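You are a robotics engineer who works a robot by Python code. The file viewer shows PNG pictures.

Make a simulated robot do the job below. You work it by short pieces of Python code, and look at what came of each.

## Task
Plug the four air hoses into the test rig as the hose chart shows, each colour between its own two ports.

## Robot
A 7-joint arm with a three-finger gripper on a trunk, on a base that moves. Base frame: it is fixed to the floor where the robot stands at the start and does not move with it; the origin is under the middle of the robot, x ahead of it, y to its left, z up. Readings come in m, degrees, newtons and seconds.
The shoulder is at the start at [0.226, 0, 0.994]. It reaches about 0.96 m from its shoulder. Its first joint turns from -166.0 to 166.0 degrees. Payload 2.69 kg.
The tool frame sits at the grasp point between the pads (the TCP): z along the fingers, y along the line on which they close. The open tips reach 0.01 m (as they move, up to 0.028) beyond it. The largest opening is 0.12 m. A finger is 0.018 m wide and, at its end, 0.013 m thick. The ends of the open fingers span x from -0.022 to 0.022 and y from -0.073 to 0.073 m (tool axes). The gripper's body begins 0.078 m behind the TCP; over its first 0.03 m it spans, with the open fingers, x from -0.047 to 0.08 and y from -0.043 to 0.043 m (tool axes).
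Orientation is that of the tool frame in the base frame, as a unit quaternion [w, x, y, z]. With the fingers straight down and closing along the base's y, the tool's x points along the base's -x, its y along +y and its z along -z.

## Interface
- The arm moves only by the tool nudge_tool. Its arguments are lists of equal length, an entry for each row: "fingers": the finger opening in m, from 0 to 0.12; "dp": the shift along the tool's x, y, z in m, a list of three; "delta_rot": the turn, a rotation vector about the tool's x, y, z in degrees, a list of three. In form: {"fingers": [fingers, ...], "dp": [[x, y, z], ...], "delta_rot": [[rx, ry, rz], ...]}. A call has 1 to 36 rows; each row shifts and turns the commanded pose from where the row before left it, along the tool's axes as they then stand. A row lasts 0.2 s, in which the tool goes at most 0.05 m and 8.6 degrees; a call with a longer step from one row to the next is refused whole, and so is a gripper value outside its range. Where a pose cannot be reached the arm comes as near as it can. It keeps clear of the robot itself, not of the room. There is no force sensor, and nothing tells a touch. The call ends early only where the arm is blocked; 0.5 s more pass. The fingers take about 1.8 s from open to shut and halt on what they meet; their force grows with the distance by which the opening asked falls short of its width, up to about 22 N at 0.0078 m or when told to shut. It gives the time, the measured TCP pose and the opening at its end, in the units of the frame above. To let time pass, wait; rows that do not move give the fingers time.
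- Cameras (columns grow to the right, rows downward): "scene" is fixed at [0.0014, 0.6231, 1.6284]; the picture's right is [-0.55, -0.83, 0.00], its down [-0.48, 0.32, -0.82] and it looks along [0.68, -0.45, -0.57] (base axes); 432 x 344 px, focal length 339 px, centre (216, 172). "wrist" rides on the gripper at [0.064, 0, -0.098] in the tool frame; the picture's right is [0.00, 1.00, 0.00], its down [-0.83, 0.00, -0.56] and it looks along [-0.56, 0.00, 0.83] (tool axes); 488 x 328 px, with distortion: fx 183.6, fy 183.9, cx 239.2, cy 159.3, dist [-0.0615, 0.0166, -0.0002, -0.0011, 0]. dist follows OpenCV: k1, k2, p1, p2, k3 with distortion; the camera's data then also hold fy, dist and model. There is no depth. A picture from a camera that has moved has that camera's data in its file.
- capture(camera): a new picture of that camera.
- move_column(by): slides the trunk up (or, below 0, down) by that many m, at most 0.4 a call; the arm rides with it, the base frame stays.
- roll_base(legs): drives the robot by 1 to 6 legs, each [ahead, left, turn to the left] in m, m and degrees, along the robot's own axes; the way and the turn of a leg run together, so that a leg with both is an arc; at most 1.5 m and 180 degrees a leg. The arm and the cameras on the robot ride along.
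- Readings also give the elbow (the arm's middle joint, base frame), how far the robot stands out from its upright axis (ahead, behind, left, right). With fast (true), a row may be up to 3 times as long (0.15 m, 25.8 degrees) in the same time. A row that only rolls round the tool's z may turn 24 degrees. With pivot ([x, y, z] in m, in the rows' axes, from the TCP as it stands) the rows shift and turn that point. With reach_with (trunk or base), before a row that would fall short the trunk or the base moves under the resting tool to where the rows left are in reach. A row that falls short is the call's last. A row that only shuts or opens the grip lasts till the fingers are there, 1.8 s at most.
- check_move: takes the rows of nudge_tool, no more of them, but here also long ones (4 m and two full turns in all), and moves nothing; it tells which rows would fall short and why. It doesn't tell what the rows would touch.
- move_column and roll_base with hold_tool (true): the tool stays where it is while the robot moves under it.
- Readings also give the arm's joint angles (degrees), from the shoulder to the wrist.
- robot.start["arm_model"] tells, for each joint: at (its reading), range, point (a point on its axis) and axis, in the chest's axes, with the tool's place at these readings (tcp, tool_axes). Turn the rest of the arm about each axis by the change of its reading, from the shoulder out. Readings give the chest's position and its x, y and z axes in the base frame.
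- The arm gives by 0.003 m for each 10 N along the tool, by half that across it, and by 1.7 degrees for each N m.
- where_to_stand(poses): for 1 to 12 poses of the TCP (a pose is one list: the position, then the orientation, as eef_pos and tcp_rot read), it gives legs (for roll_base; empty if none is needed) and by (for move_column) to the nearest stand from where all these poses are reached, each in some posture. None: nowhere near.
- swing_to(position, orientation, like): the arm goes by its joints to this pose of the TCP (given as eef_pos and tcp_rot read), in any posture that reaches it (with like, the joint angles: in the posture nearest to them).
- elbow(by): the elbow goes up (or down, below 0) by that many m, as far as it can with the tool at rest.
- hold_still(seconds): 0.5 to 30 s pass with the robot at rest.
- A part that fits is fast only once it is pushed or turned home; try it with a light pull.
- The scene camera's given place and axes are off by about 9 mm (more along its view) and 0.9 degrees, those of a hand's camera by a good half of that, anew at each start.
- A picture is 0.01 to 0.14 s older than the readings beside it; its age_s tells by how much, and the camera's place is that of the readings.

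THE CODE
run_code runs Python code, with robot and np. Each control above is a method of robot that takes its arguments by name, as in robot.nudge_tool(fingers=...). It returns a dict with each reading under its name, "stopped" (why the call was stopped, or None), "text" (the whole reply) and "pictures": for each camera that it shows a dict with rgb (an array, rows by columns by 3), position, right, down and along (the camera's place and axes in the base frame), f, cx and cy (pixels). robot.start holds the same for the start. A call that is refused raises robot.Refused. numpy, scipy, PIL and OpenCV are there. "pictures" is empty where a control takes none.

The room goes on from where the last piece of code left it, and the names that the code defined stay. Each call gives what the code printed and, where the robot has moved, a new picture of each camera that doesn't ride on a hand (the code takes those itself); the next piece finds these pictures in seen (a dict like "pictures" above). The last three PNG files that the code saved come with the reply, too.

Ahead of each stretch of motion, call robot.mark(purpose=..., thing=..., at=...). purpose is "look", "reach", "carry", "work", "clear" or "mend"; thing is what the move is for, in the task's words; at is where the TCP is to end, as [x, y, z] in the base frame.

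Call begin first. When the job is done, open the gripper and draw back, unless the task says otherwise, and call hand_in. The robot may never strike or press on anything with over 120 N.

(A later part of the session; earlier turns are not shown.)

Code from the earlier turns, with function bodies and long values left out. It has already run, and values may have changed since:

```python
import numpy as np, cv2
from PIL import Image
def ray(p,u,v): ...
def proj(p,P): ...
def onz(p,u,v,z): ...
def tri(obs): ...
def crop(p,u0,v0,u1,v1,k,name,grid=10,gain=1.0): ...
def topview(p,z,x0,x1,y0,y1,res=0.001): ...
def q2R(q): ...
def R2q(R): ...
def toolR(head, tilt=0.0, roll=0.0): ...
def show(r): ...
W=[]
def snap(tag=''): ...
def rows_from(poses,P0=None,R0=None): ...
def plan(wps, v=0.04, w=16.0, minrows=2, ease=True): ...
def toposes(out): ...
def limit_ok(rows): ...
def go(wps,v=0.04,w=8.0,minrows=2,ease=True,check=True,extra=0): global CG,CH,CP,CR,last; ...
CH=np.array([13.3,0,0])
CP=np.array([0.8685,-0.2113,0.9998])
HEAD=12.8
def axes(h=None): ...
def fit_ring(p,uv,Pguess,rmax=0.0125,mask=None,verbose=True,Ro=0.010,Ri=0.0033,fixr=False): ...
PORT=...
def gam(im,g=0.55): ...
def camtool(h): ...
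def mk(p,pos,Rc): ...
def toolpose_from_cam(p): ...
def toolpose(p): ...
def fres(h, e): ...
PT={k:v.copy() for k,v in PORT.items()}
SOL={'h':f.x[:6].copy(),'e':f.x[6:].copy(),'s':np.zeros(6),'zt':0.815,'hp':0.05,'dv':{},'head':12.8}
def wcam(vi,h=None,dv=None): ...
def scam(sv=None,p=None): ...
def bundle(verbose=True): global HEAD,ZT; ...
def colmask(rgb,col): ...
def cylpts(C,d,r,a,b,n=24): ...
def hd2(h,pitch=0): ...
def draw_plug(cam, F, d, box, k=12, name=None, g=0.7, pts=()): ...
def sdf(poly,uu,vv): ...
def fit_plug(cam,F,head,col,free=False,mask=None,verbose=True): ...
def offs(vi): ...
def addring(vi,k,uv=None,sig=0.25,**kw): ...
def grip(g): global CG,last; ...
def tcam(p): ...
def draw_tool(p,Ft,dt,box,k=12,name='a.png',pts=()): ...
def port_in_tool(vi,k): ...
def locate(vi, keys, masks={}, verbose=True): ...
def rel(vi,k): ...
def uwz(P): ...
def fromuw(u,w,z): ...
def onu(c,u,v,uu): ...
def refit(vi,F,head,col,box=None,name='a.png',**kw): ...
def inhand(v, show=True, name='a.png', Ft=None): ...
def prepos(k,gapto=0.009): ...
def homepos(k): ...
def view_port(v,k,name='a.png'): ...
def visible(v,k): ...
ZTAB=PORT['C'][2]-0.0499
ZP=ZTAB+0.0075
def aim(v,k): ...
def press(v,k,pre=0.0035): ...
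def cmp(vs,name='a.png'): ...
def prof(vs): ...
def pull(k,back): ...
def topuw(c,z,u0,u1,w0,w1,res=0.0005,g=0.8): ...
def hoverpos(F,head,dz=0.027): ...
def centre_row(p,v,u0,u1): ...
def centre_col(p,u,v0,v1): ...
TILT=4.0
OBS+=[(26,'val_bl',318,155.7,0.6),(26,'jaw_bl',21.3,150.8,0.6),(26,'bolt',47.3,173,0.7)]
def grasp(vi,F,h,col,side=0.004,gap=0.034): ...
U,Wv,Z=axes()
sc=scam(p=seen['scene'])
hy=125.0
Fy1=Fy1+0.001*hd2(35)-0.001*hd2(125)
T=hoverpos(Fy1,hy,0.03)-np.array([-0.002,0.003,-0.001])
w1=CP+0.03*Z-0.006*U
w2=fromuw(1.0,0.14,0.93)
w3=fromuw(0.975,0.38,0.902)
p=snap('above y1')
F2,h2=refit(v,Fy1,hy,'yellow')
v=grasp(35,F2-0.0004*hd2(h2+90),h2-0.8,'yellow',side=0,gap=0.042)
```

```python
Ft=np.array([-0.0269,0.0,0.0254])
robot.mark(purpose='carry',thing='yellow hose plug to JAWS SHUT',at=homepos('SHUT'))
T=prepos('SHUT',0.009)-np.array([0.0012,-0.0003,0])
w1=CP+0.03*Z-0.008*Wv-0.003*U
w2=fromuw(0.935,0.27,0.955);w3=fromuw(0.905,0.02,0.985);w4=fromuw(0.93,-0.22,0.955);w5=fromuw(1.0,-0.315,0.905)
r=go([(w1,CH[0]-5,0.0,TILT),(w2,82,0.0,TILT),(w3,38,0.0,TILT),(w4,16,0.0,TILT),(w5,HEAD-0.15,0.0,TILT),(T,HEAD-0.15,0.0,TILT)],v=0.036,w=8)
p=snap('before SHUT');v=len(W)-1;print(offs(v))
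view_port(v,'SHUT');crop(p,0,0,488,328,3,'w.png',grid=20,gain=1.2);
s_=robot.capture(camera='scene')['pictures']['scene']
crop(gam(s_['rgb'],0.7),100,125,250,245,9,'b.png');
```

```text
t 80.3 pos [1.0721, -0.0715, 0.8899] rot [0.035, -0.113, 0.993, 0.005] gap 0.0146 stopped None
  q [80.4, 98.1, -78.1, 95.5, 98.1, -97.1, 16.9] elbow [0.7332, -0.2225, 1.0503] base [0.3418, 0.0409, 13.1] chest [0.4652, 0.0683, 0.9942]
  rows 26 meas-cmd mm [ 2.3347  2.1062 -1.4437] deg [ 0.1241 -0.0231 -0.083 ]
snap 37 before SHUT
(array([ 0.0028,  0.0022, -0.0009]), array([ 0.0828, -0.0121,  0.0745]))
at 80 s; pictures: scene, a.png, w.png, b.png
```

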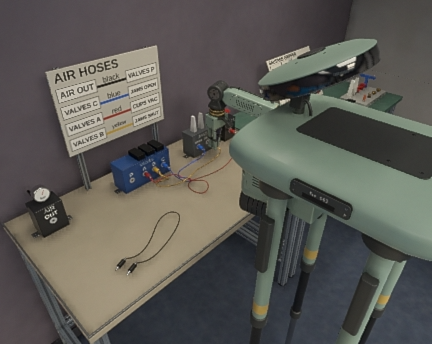

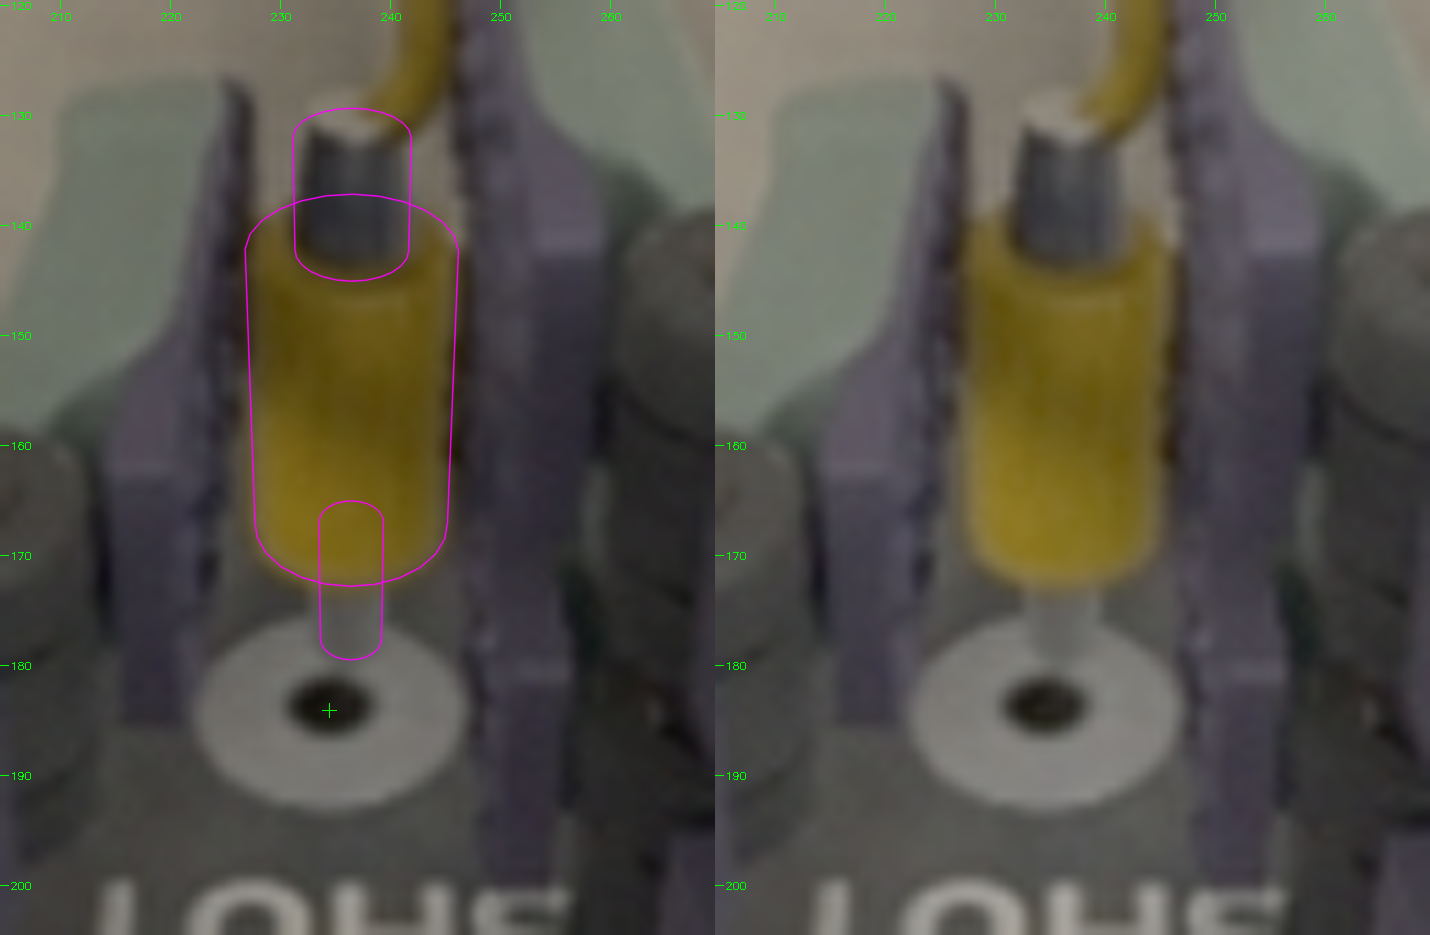

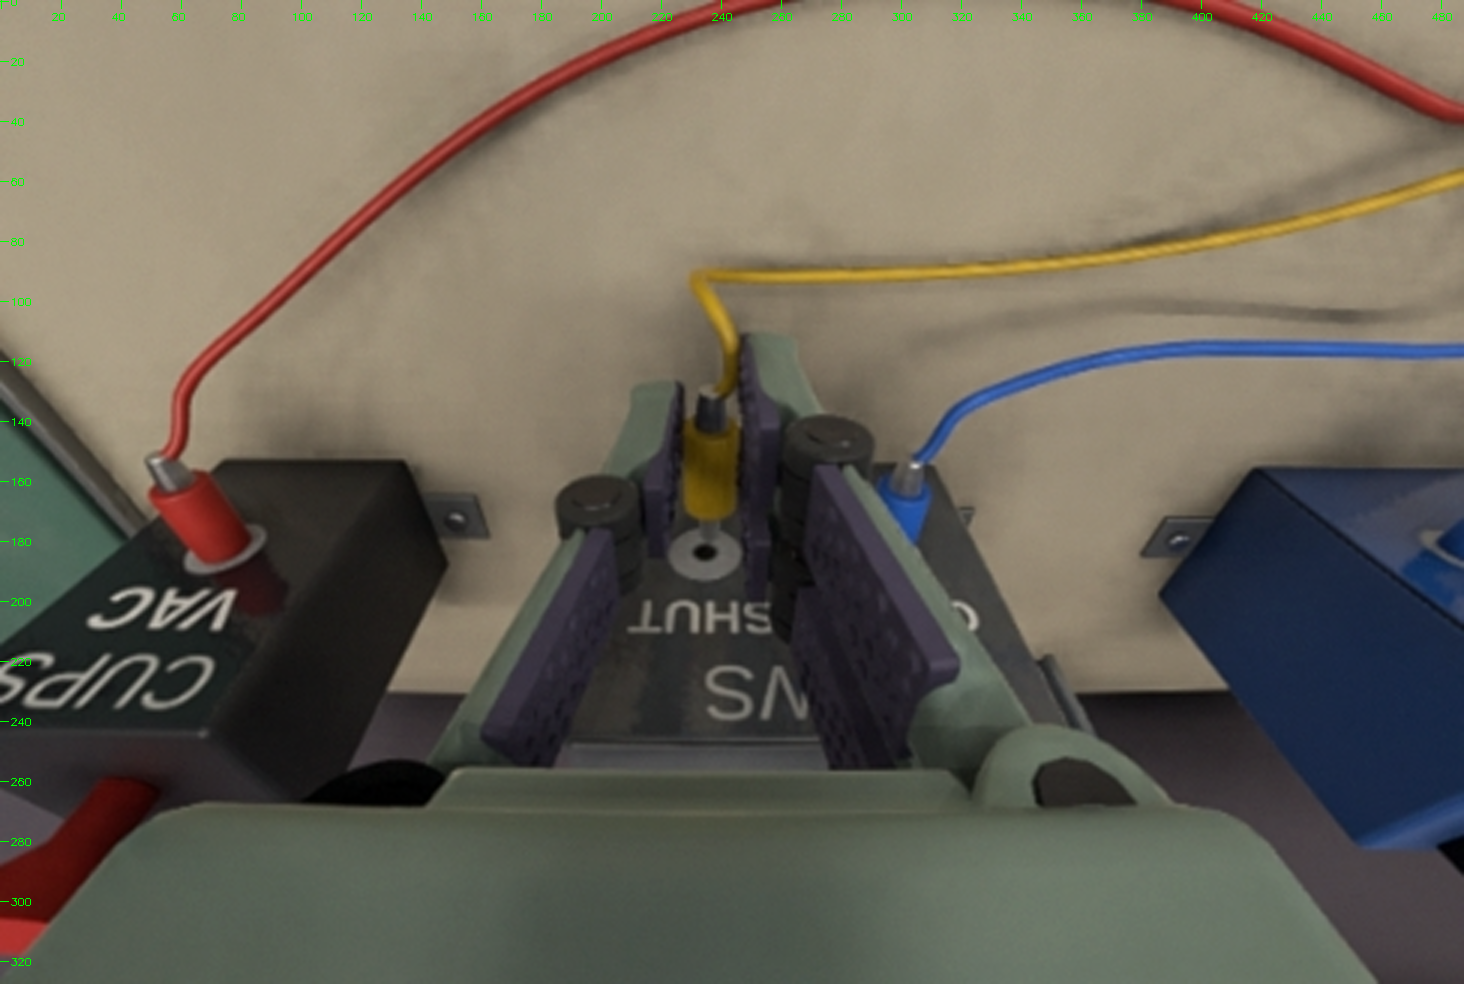

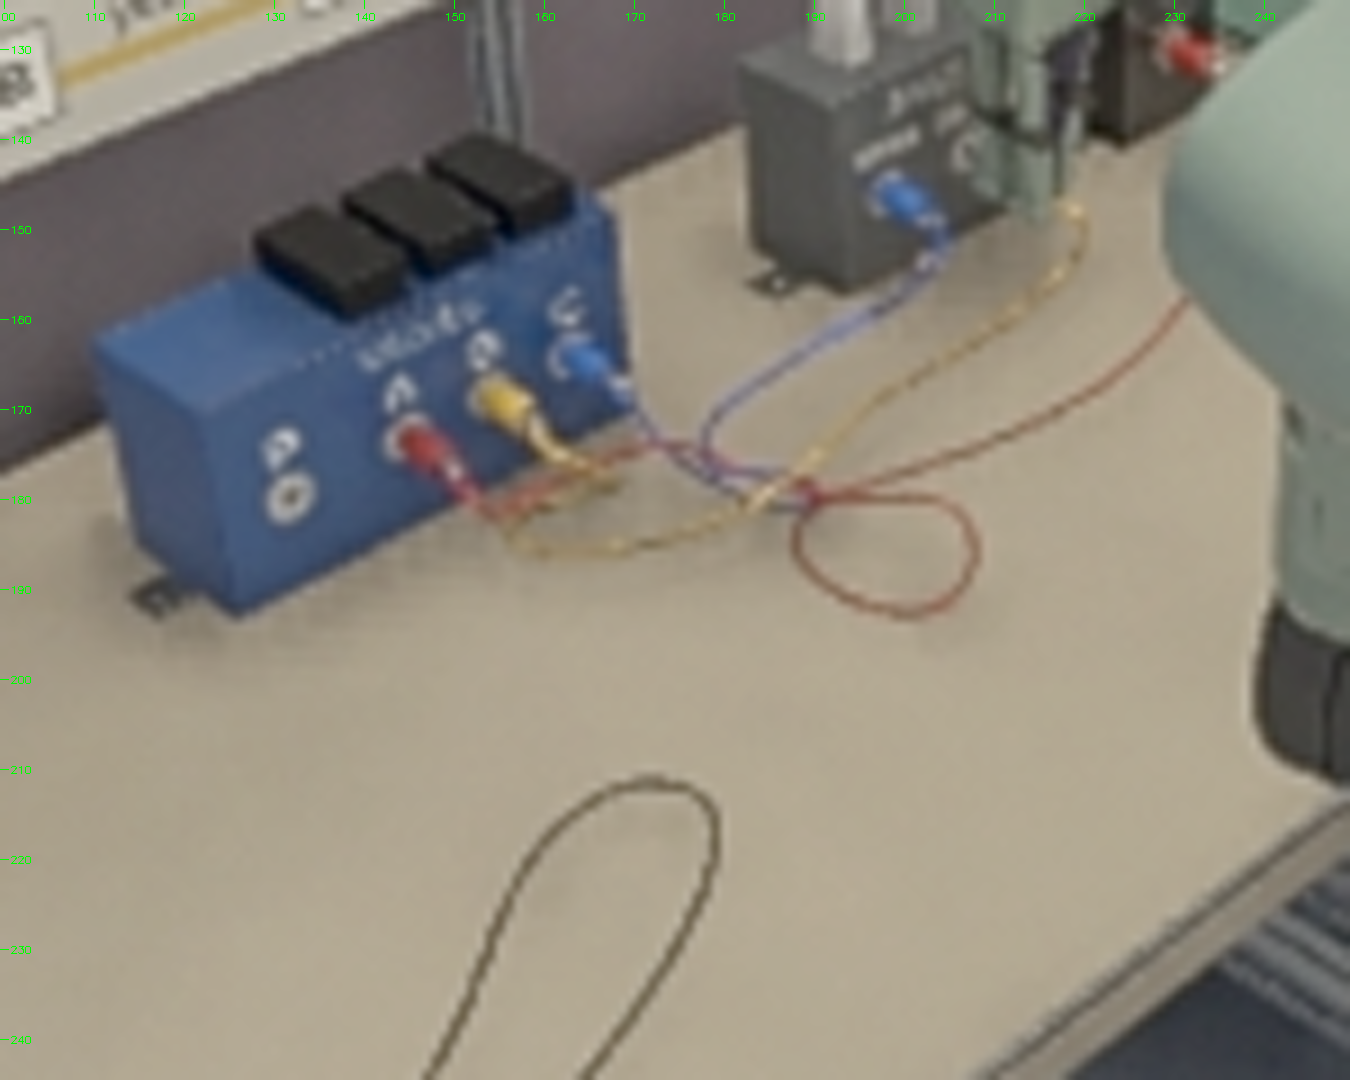

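```python
addring(37,'SHUT',mask=lambda u,v:(u<246)&(v>180.5))
OBS+=[(37,'val_br',418,155.5,0.6),(37,'cup_bl',134.7,153,0.6),(37,'jaw_bl',311,154.3,0.7)]
fb=bundle(False);U,Wv,Z=axes();print(offs(37),SOL['dv'][37],uwz(PORT['AIR']))
Ft=np.array([-0.0269,-0.0001,0.0255])
robot.mark(purpose='work',thing='push yellow hose plug into JAWS SHUT',at=homepos('SHUT'))
v=press(37,'SHUT',pre=0.0042);print(offs(v),rel(v,'SHUT'))
cmp([12,33,v]);prof([33,v]);
```

```text
ring [234.5 184.1] -> [234.58 183.67] R [11.37  3.59] rms 4.8
(array([ 0.0027,  0.0021, -0.0004]), array([ 0.0794, -0.0142,  0.0948])) [-0.065  -0.1307  0.4453 -0.0035 -0.0021  0.0203] [1.0764 0.3935 0.8681]
port in tool [-46.6044  -1.6312  26.1273] ahead 19.7 lateral [-0.05 -1.53 -0.76] axis err deg [0.   0.03 0.01]
t 81.8 pos [1.09, -0.0686, 0.8911] rot [0.028, -0.117, 0.993, 0.005] gap 0.0146 stopped None
  q [76.9, 98.1, -78.7, 90.6, 97.7, -98.0, 15.1] elbow [0.7533, -0.2122, 1.0519] base [0.3418, 0.0409, 13.1] chest [0.4649, 0.0683, 0.9942]
  rows 7 meas-cmd mm [-3.3925  1.0928 -0.9901] deg [0.017  0.7713 0.3752]
snap 38 home SHUT
(array([-0.0029,  0.0014, -0.0007]), array([0.0183, 0.8375, 0.492 ])) [-28.76  -0.9   24.9 ]
33 [63. 61. 58. 55. 44. 28. 26. 21. 15. 13. 13. 16. 32. 40.]
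38 [72. 71. 72. 69. 62. 48. 39. 38. 39. 38. 22. 19. 20. 20.]
at 82 s; pictures: scene, a.png
```

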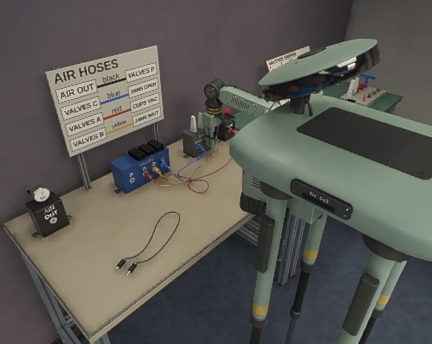

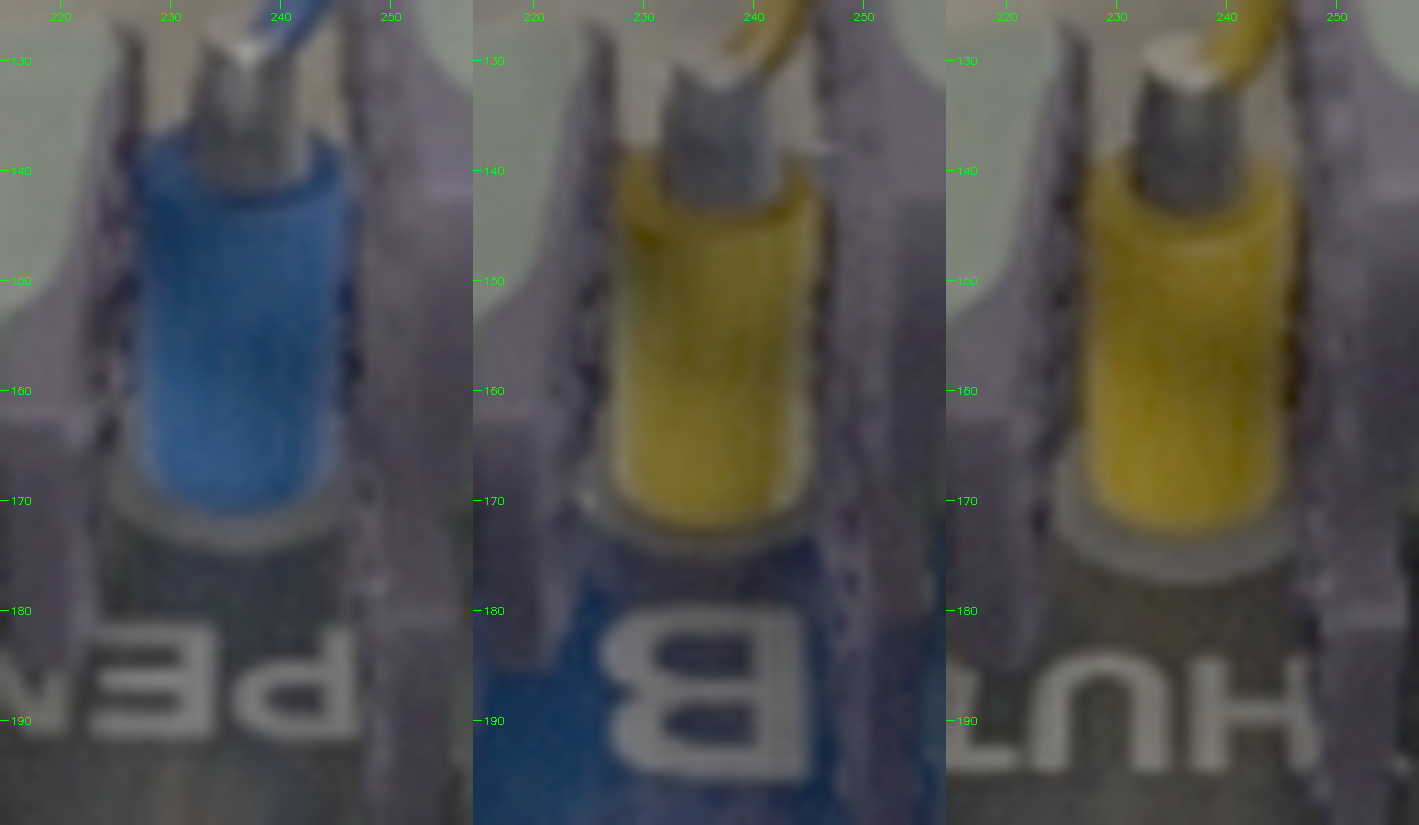

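```python
r=go([(CP+0.002*U+0.0006*Z,CH[0],0.0,TILT)],v=0.004,minrows=1,extra=1)
snap('home2 SHUT');v=len(W)-1;print(offs(v),rel(v,'SHUT'))
cmp([33,38,v]);prof([38,v]);crop(W[v],0,0,488,328,3,'w.png',grid=20,gain=1.2);
```

```text
t 82.4 pos [1.0916, -0.0682, 0.8925] rot [0.027, -0.117, 0.993, 0.006] gap 0.0146 stopped None
  q [76.6, 98.1, -78.7, 90.1, 97.7, -98.1, 15.0] elbow [0.7537, -0.2128, 1.0505] base [0.3418, 0.0409, 13.1] chest [0.465, 0.0684, 0.9942]
  rows 3 meas-cmd mm [-3.74    1.0375 -0.1901] deg [0.1177 0.8981 0.3796]
snap 39 home2 SHUT
(array([-0.0036,  0.0005, -0.0012]), array([0.0831, 0.9785, 0.5273])) [-27.62  -0.27  24.89]
38 [72. 71. 72. 69. 62. 48. 39. 38. 39. 38. 22. 19. 20. 20.]
39 [80. 80. 78. 74. 67. 53. 45. 44. 31. 22. 23. 22. 22. 22.]
at 82 s; pictures: scene, a.png, w.png
```

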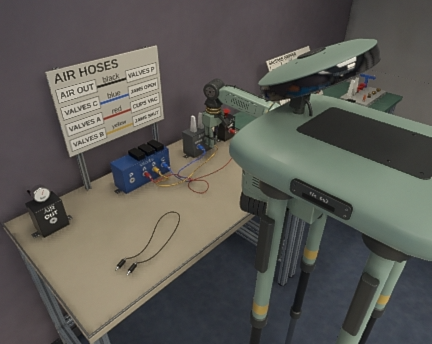

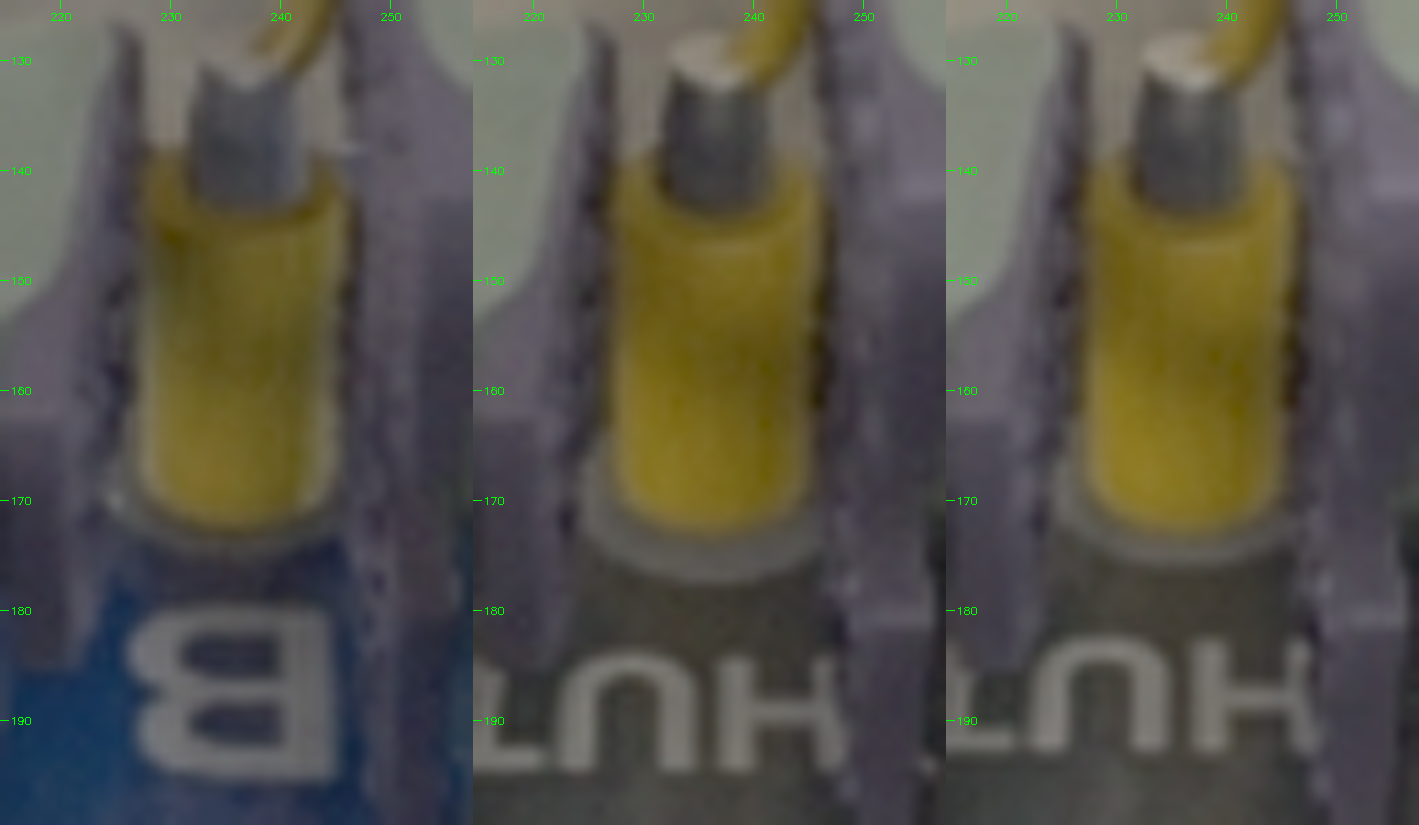

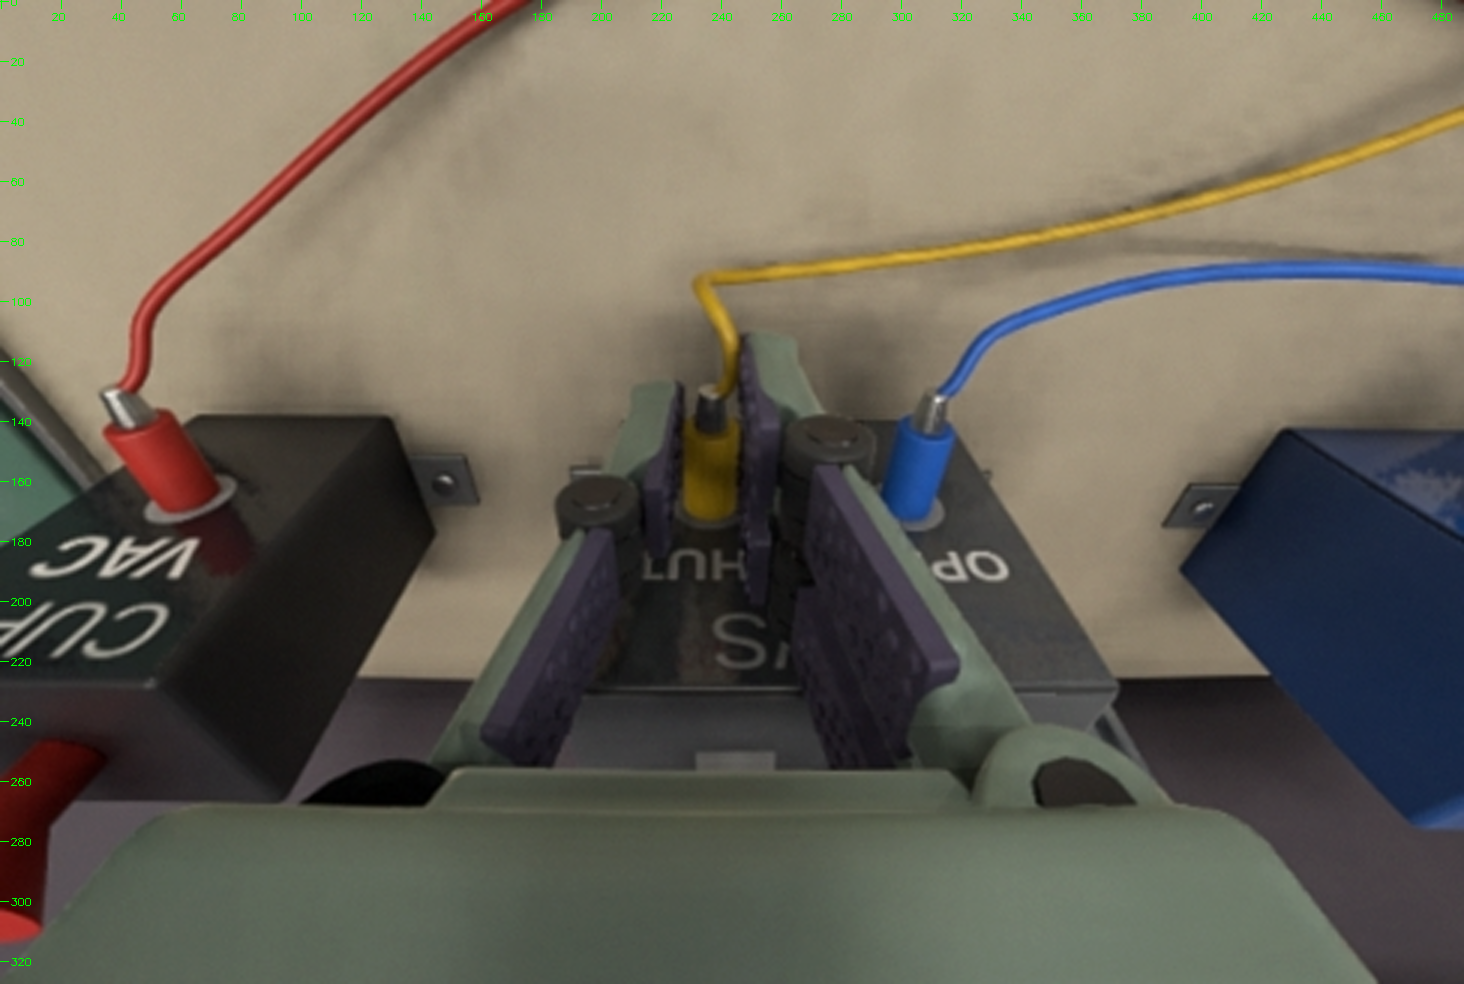

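```python
def seat(vi,k,col,draw=True,g0=0.0):
    c=wcam(vi);P=PORT[k].copy()
    sil=proj(c,cylpts(P,U,0.0076,-0.028,0.0))
    fing=lambda u,v:np.ones_like(u,bool)
    m=lambda u,v:sdf(sil,u,v)>1.6
    uv=fit_ring(c,proj(c,P)[0],P,Ro=0.0111,Ri=0.0035,rmax=0.0150,mask=m,fixr=True,verbose=False)
    o,d=ray(c,*uv);Pn=o+d*np.linalg.norm(P-o)
    b=proj(c,cylpts(Pn,U,0.0075,-0.027,0))
    u0,v0=np.maximum(b.min(0).astype(int)-6,0);u1,v1=np.minimum(b.max(0).astype(int)+7,[487,327])
    uu,vv=np.meshgrid(np.arange(u0,u1),np.arange(v0,v1));rgb=c['rgb'][vv,uu].astype(float)
    if not draw: return Pn
    box=(max(u0-6,0),max(v0-12,0),min(u1+6,488),v1+4);kk=11
    im=crop(gam(c['rgb'],0.6),*box,kk,None,grid=0)
    t=np.linspace(0,2*np.pi,48);cir=np.outer(np.cos(t),Wv)+np.outer(np.sin(t),Z)
    for (r_,s_,cl) in [(0.0111,0,(0,255,0)),(0.0072,0,(255,0,255)),(0.0072,-0.026,(255,0,255)),(0.003,-0.035,(255,255,0))]:
        q=(proj(c,Pn+s_*U+r_*cir)-box[:2]+0.5)*kk
        for a_ in q[::2]: cv2.circle(im,(int(a_[0]),int(a_[1])),1,cl,-1)
    cv2.putText(im,'%s v%d'%(k,vi),(5,15),0,0.5,(255,255,255),1)
    return im
def tile(ims,name,ncol=3):
    h=max(i.shape[0] for i in ims);w=max(i.shape[1] for i in ims);rows=(len(ims)+ncol-1)//ncol
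    out=np.zeros((h*rows,w*ncol,3),np.uint8)
    for j,i in enumerate(ims): out[j//ncol*h:j//ncol*h+i.shape[0],j%ncol*w:j%ncol*w+i.shape[1]]=i
    Image.fromarray(out).save(name)
tile([seat(10,'C','blue'),seat(16,'OPEN','blue'),seat(37,'VAC','red'),seat(39,'VAC','red')],'a.png',2)
tile([seat(26,'C','blue'),seat(25,'OPEN','blue'),seat(14,'OPEN','blue'),seat(20,'OPEN','blue')],'b.png',2)
```

```text
at 82 s; pictures: a.png, b.png
```

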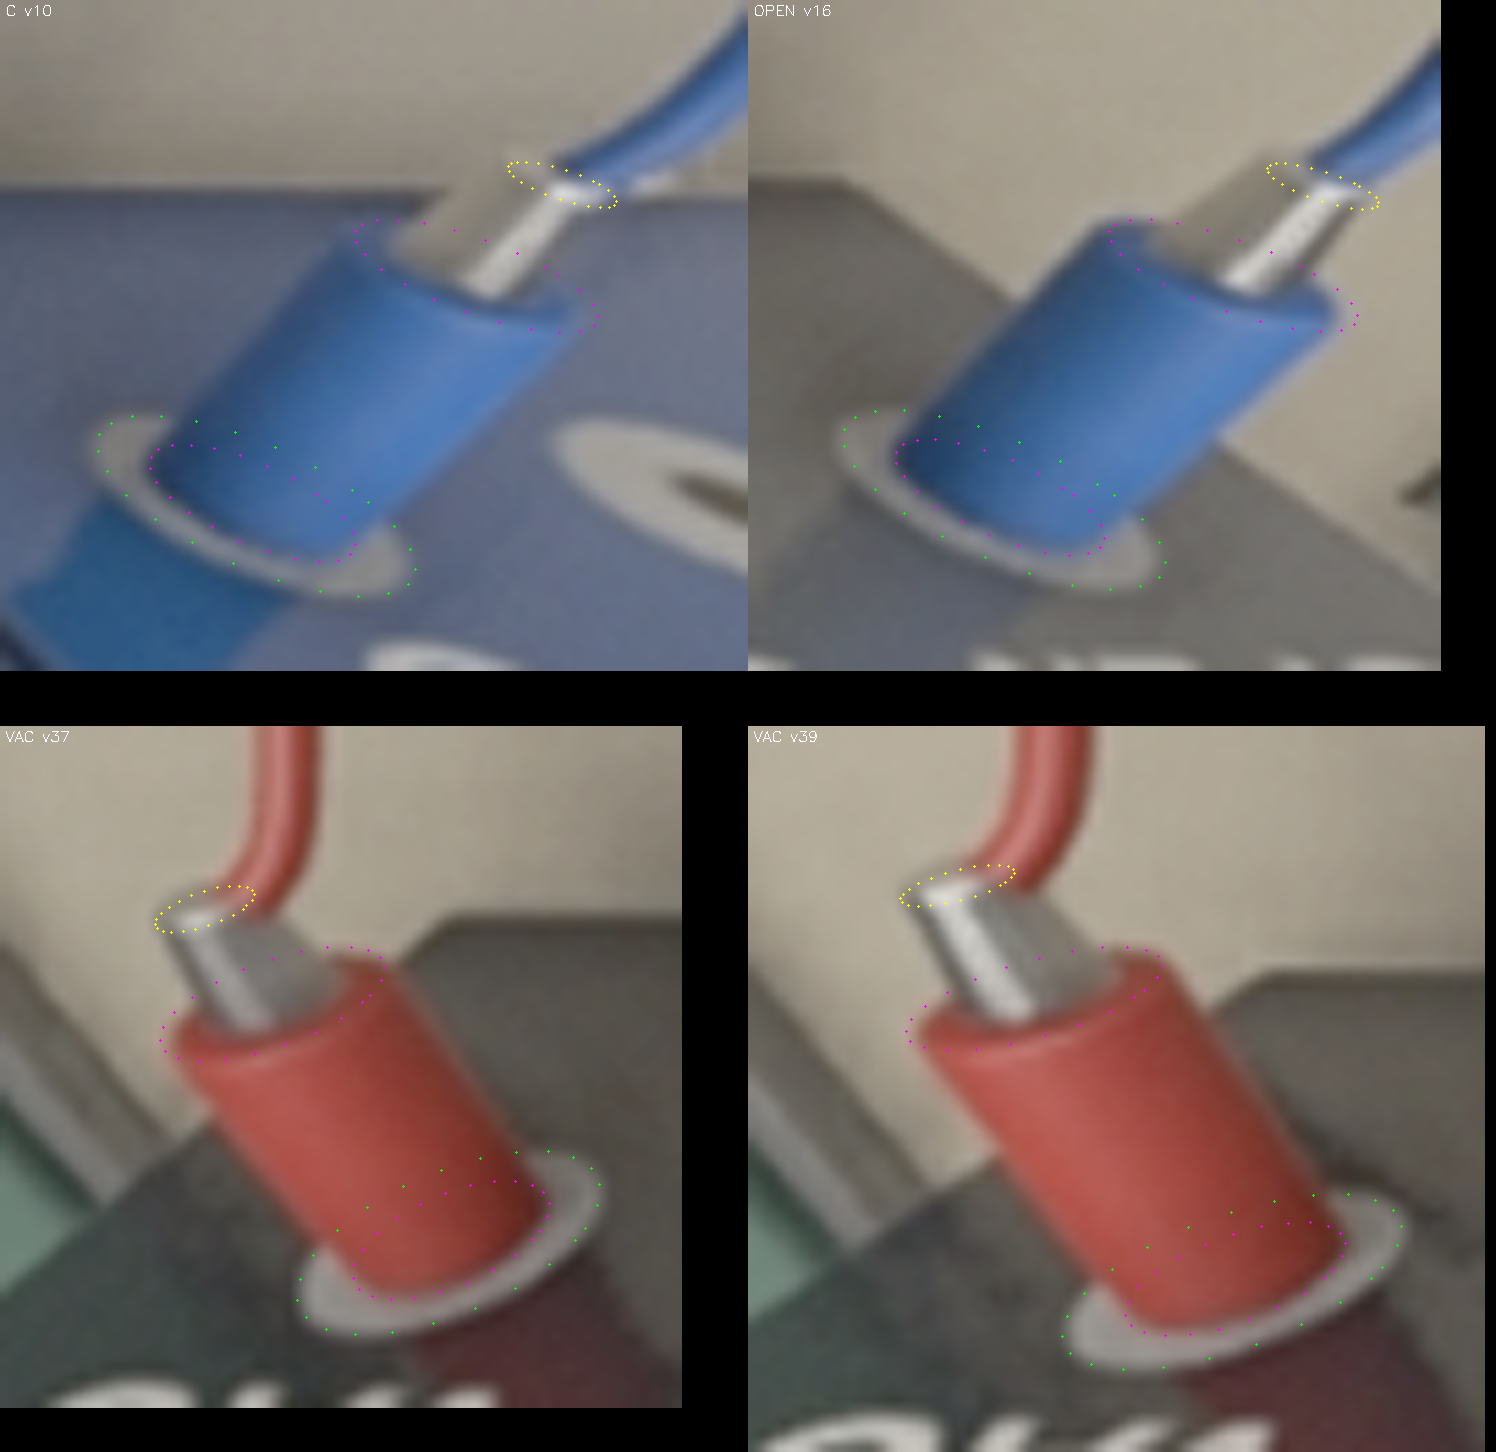

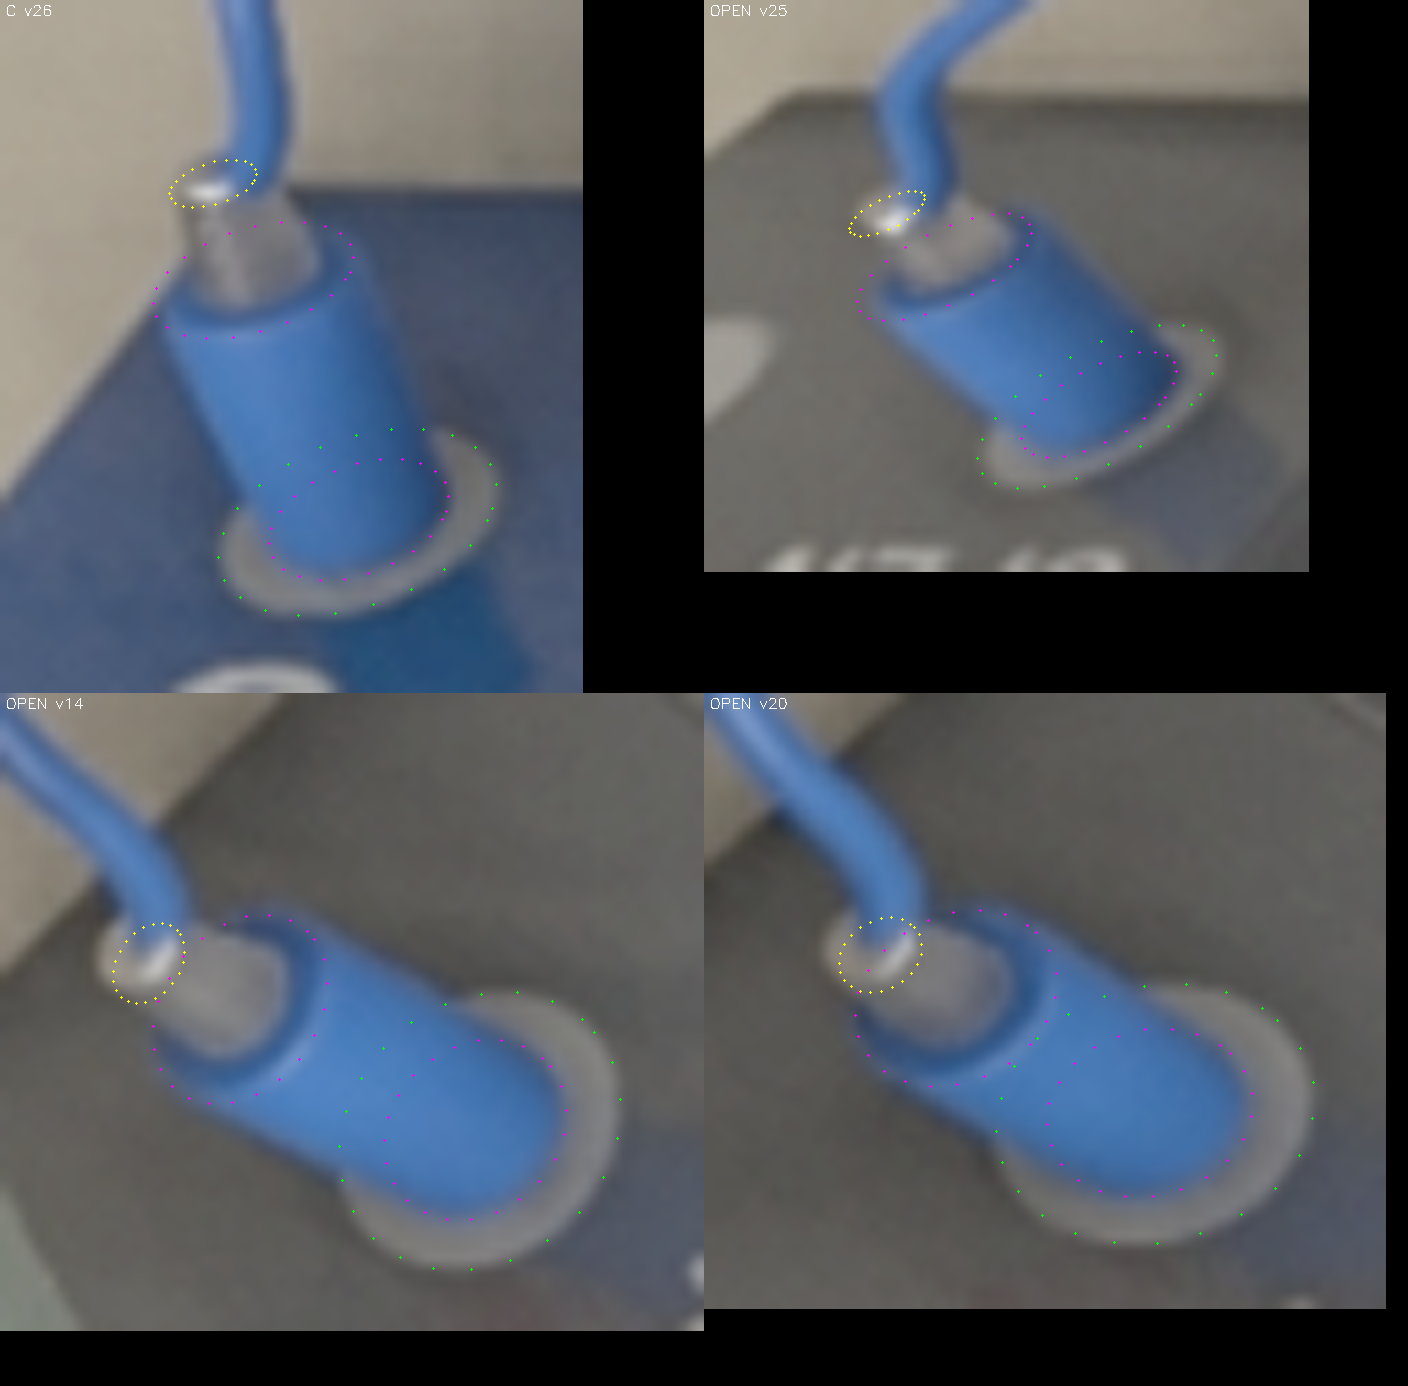

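```python
v=pull('JAWS SHUT',0.0078);print(offs(v),rel(v,'SHUT'))
cmp([39,v]);prof([39,v])
Fk1,hk1=refit(29,onz(wcam(29),423.5,96,ZP),124,'black',name='b.png');print(uwz(Fk1))
Fk2=onz(wcam(29),467,97.5,ZP);print(uwz(Fk2))
```

```text
t 83.5 pos [1.0911, -0.0679, 0.8921] rot [0.037, -0.114, 0.993, 0.006] gap 0.0146 stopped None
  q [77.7, 98.4, -79.0, 91.7, 97.8, -96.5, 15.6] elbow [0.7488, -0.2131, 1.0562] base [0.3421, 0.0409, 13.1] chest [0.4662, 0.0694, 0.9961]
  rows 5 meas-cmd mm [ 3.3552  3.1133 -0.5901] deg [ 0.26   -0.238   0.0338]
snap 40 pull JAWS SHUT
(array([ 0.0041,  0.0026, -0.0015]), array([ 0.1966, -0.1943,  0.2328])) [-26.98  -0.36  25.12]
39 [80. 80. 78. 74. 67. 53. 45. 44. 31. 22. 23. 22. 22. 22.]
40 [73. 74. 72. 68. 60. 48. 40. 40. 33. 22. 20. 21. 20. 20.]
plug F [0.7062 0.5124 0.8258] head 121.1 [] rms 0.17
[0.8043 0.3381 0.8258]
[0.761  0.3244 0.8258]
at 84 s; pictures: scene, a.png, b.png
```

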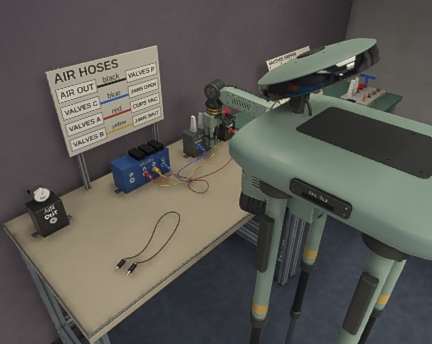

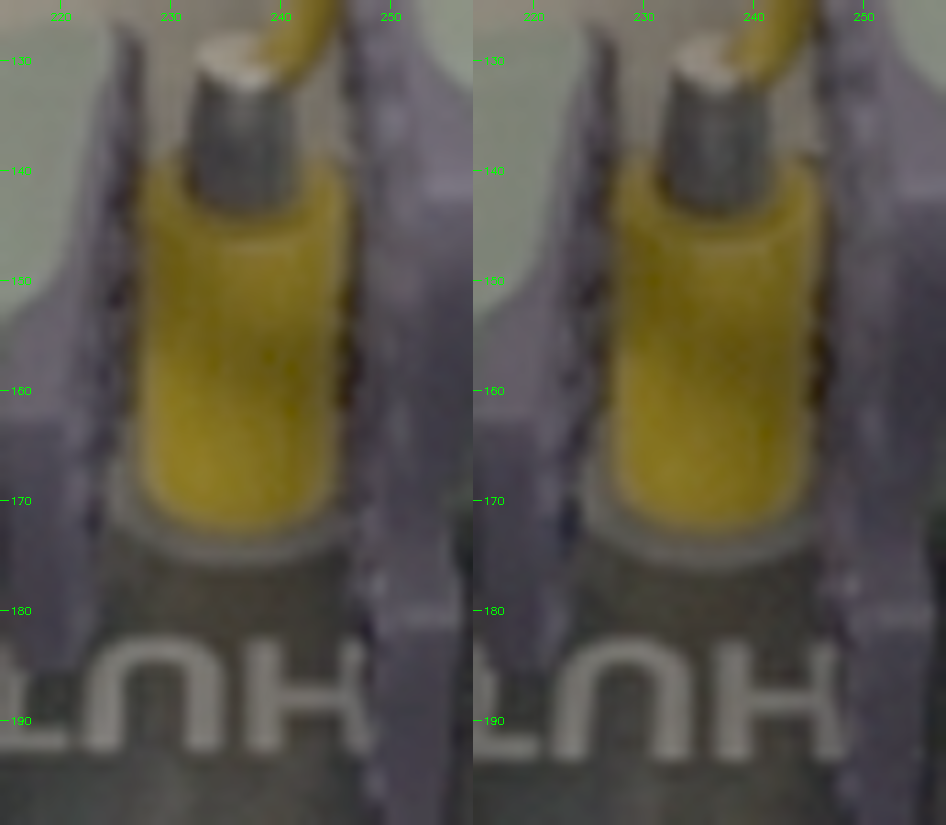

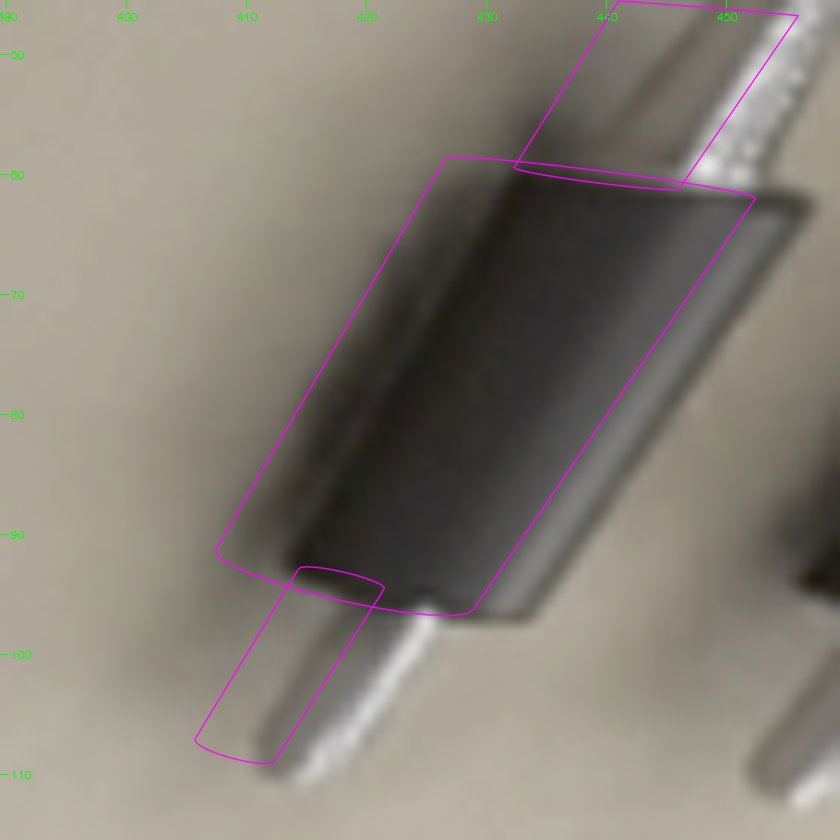

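```python
robot.mark(purpose='clear',thing='yellow hose plug in JAWS SHUT',at=[float(x) for x in CP+np.array([0,0,0.03])])
grip(0.030)
hk=123.0
T=hoverpos(Fk2,hk,0.03)-np.array([-0.001,0.003,-0.001])
robot.mark(purpose='reach',thing='black hose plug',at=[float(x) for x in hoverpos(Fk2,hk,0)])
w1=CP+0.028*Z-0.008*U
w2=fromuw(0.97,-0.12,0.945);w3=fromuw(0.85,0.13,0.935);w4=fromuw(0.778,0.275,0.898)
r=go([(w1,CH[0],0.030,TILT),(w2,42,0.032,TILT),(w3,90,0.034,TILT),(w4,119,0.034,TILT),(T,hk,0.034,TILT)],v=0.04,w=8.2)
p=snap('above k2');v=len(W)-1;print(offs(v))
F2=Fk2.copy();draw_plug(wcam(v),F2,hd2(hk),(205,95,275,165),13,'a.png')
crop(p,0,0,488,328,3,'w.png',grid=20,gain=1.2);
```

```text
t 84.3 pos [1.0893, -0.0691, 0.8929] rot [0.038, -0.114, 0.993, 0.006] gap 0.0296 stopped None
  q [78.1, 98.5, -78.7, 92.1, 97.9, -96.7, 15.7] elbow [0.7446, -0.2166, 1.057] base [0.3418, 0.0409, 13.1] chest [0.465, 0.0686, 0.9957]
t 88.9 pos [0.6798, 0.4658, 0.8832] rot [-0.016, 0.878, -0.478, -0.031] gap 0.0329 stopped None
  q [8.1, 107.5, -79.0, 123.9, 110.2, -85.0, 7.8] elbow [0.8987, 0.1622, 1.114] base [0.3419, 0.0409, 13.1] chest [0.4665, 0.0684, 0.9966]
  rows 20 meas-cmd mm [-1.4511 -0.0233  3.3823] deg [-0.0511  0.072  -0.1264]
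snap 41 above k2
(array([-0.0003, -0.0008,  0.0035]), array([-0.0973,  0.0886, -0.0414]))
at 89 s; pictures: scene, a.png, w.png
```

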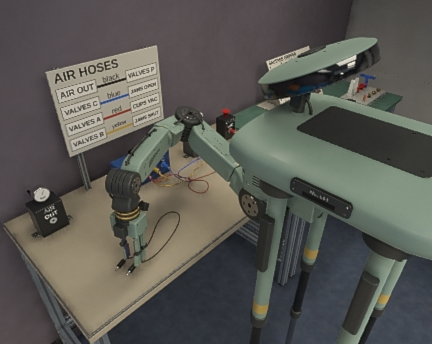

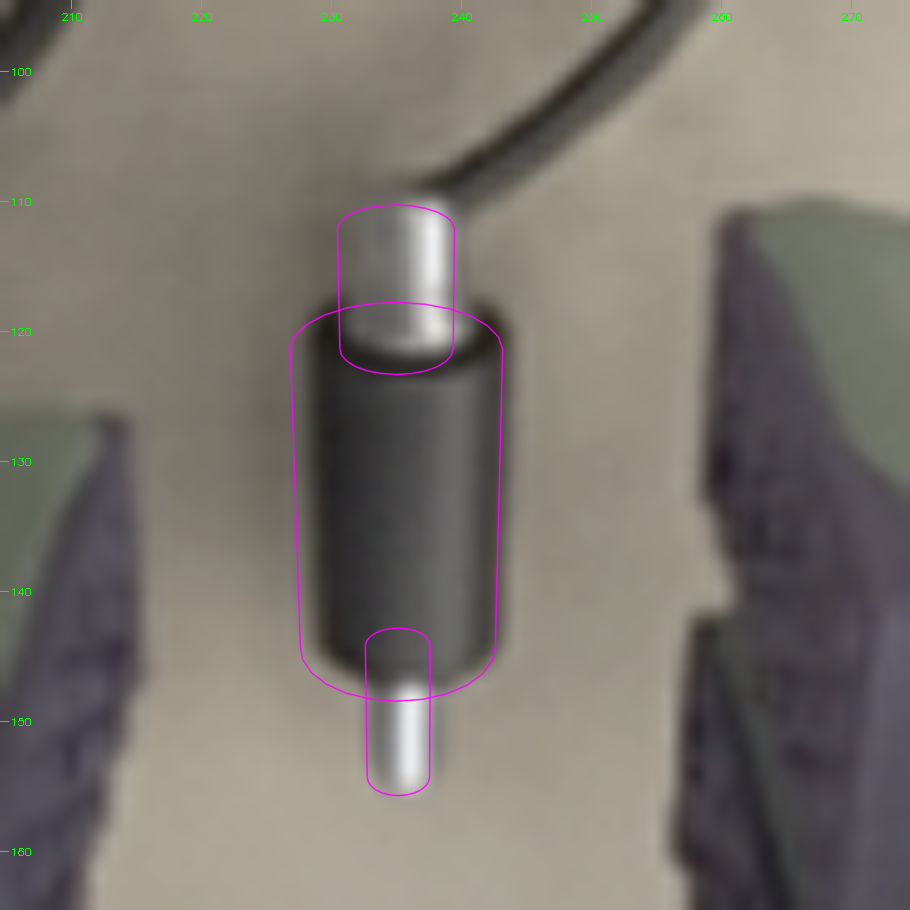

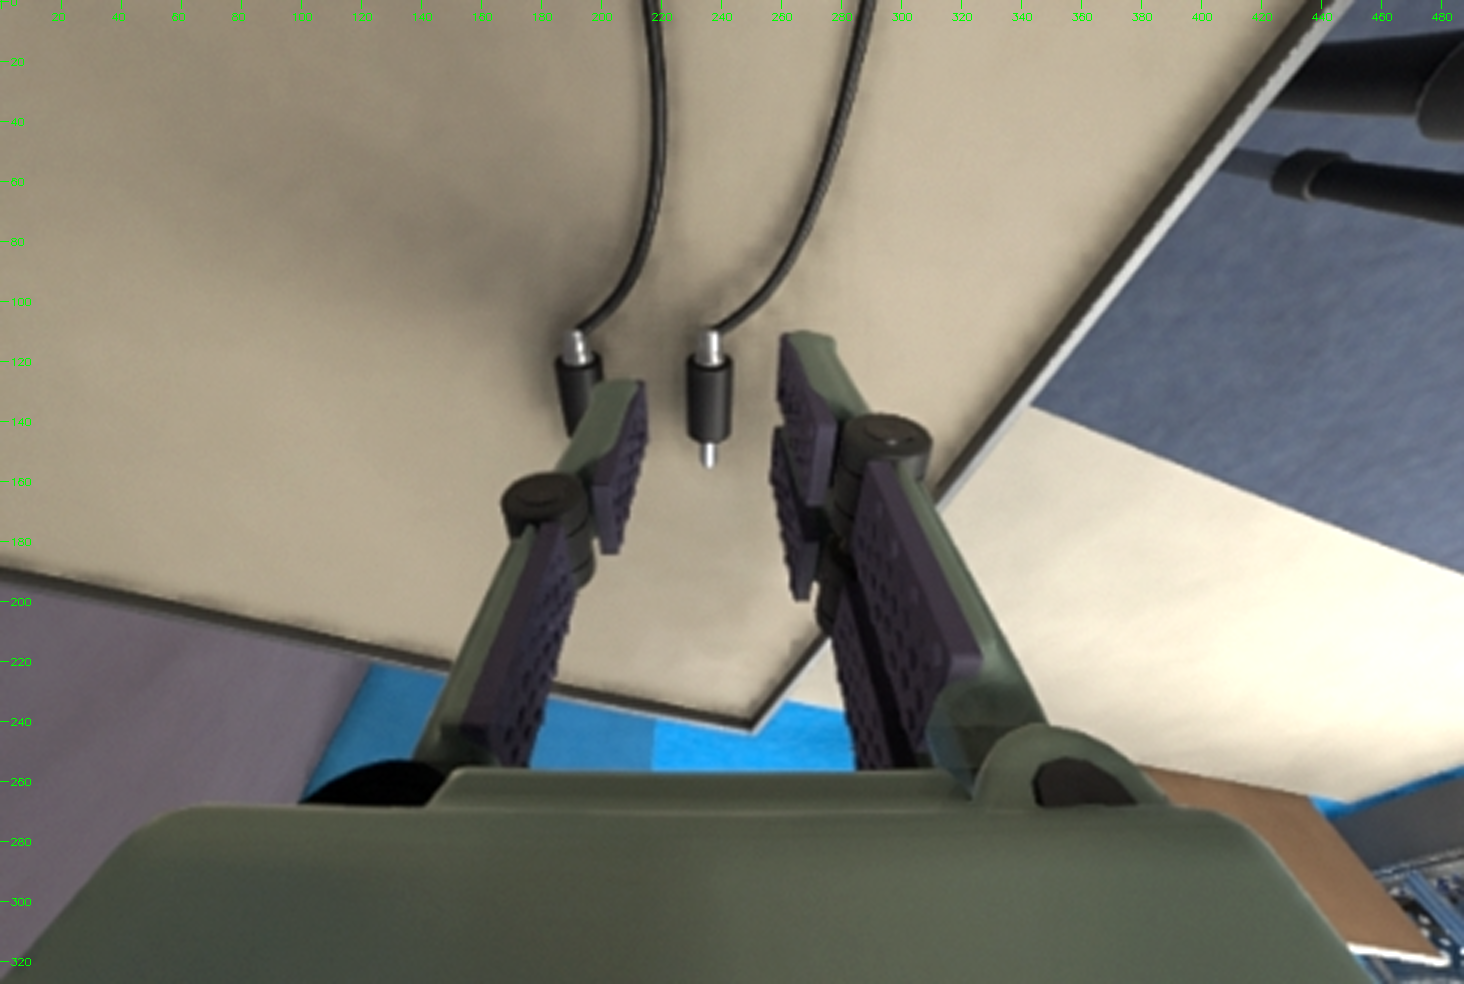

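```python
F2=Fk2+0.0010*hd2(hk+90)-0.0007*hd2(hk)
v=grasp(41,F2,hk-0.4,'black',side=0.005,gap=0.034);print(offs(v),wcam(v)['P'][2]-ZTAB-0.0295)
Image.fromarray(np.hstack([crop(gam(W[i]['rgb'],0.55),222,122,251,192,13,None) for i in (9,15,30,v)])).save('b.png')
```

```text
shift mm [-0.6618 -0.4113 33.6266]
t 90.1 pos [0.677, 0.467, 0.8493] rot [-0.013, 0.878, -0.478, -0.031] gap 0.0252 stopped None
  q [7.0, 105.1, -83.2, 125.3, 106.1, -82.8, 9.4] elbow [0.9033, 0.1643, 1.0939] base [0.3418, 0.0408, 13.1] chest [0.4661, 0.0681, 0.9969]
  rows 5 meas-cmd mm [-2.959  -1.5681  2.9808] deg [-0.3522  0.237   0.2428]
t 90.9 pos [0.6789, 0.4686, 0.8482] rot [-0.013, 0.877, -0.48, -0.031] gap 0.0149 stopped None
  q [7.0, 105.0, -83.3, 125.1, 105.9, -82.8, 9.3] elbow [0.9046, 0.1673, 1.0945] base [0.3419, 0.0409, 13.1] chest [0.4664, 0.0682, 0.9966]
snap 42 gripped black
(array([-0.0007, -0.0004,  0.0021]), array([-0.3203,  0.2761,  0.1163])) 0.0005928033280363232
at 91 s; pictures: scene, b.png
```

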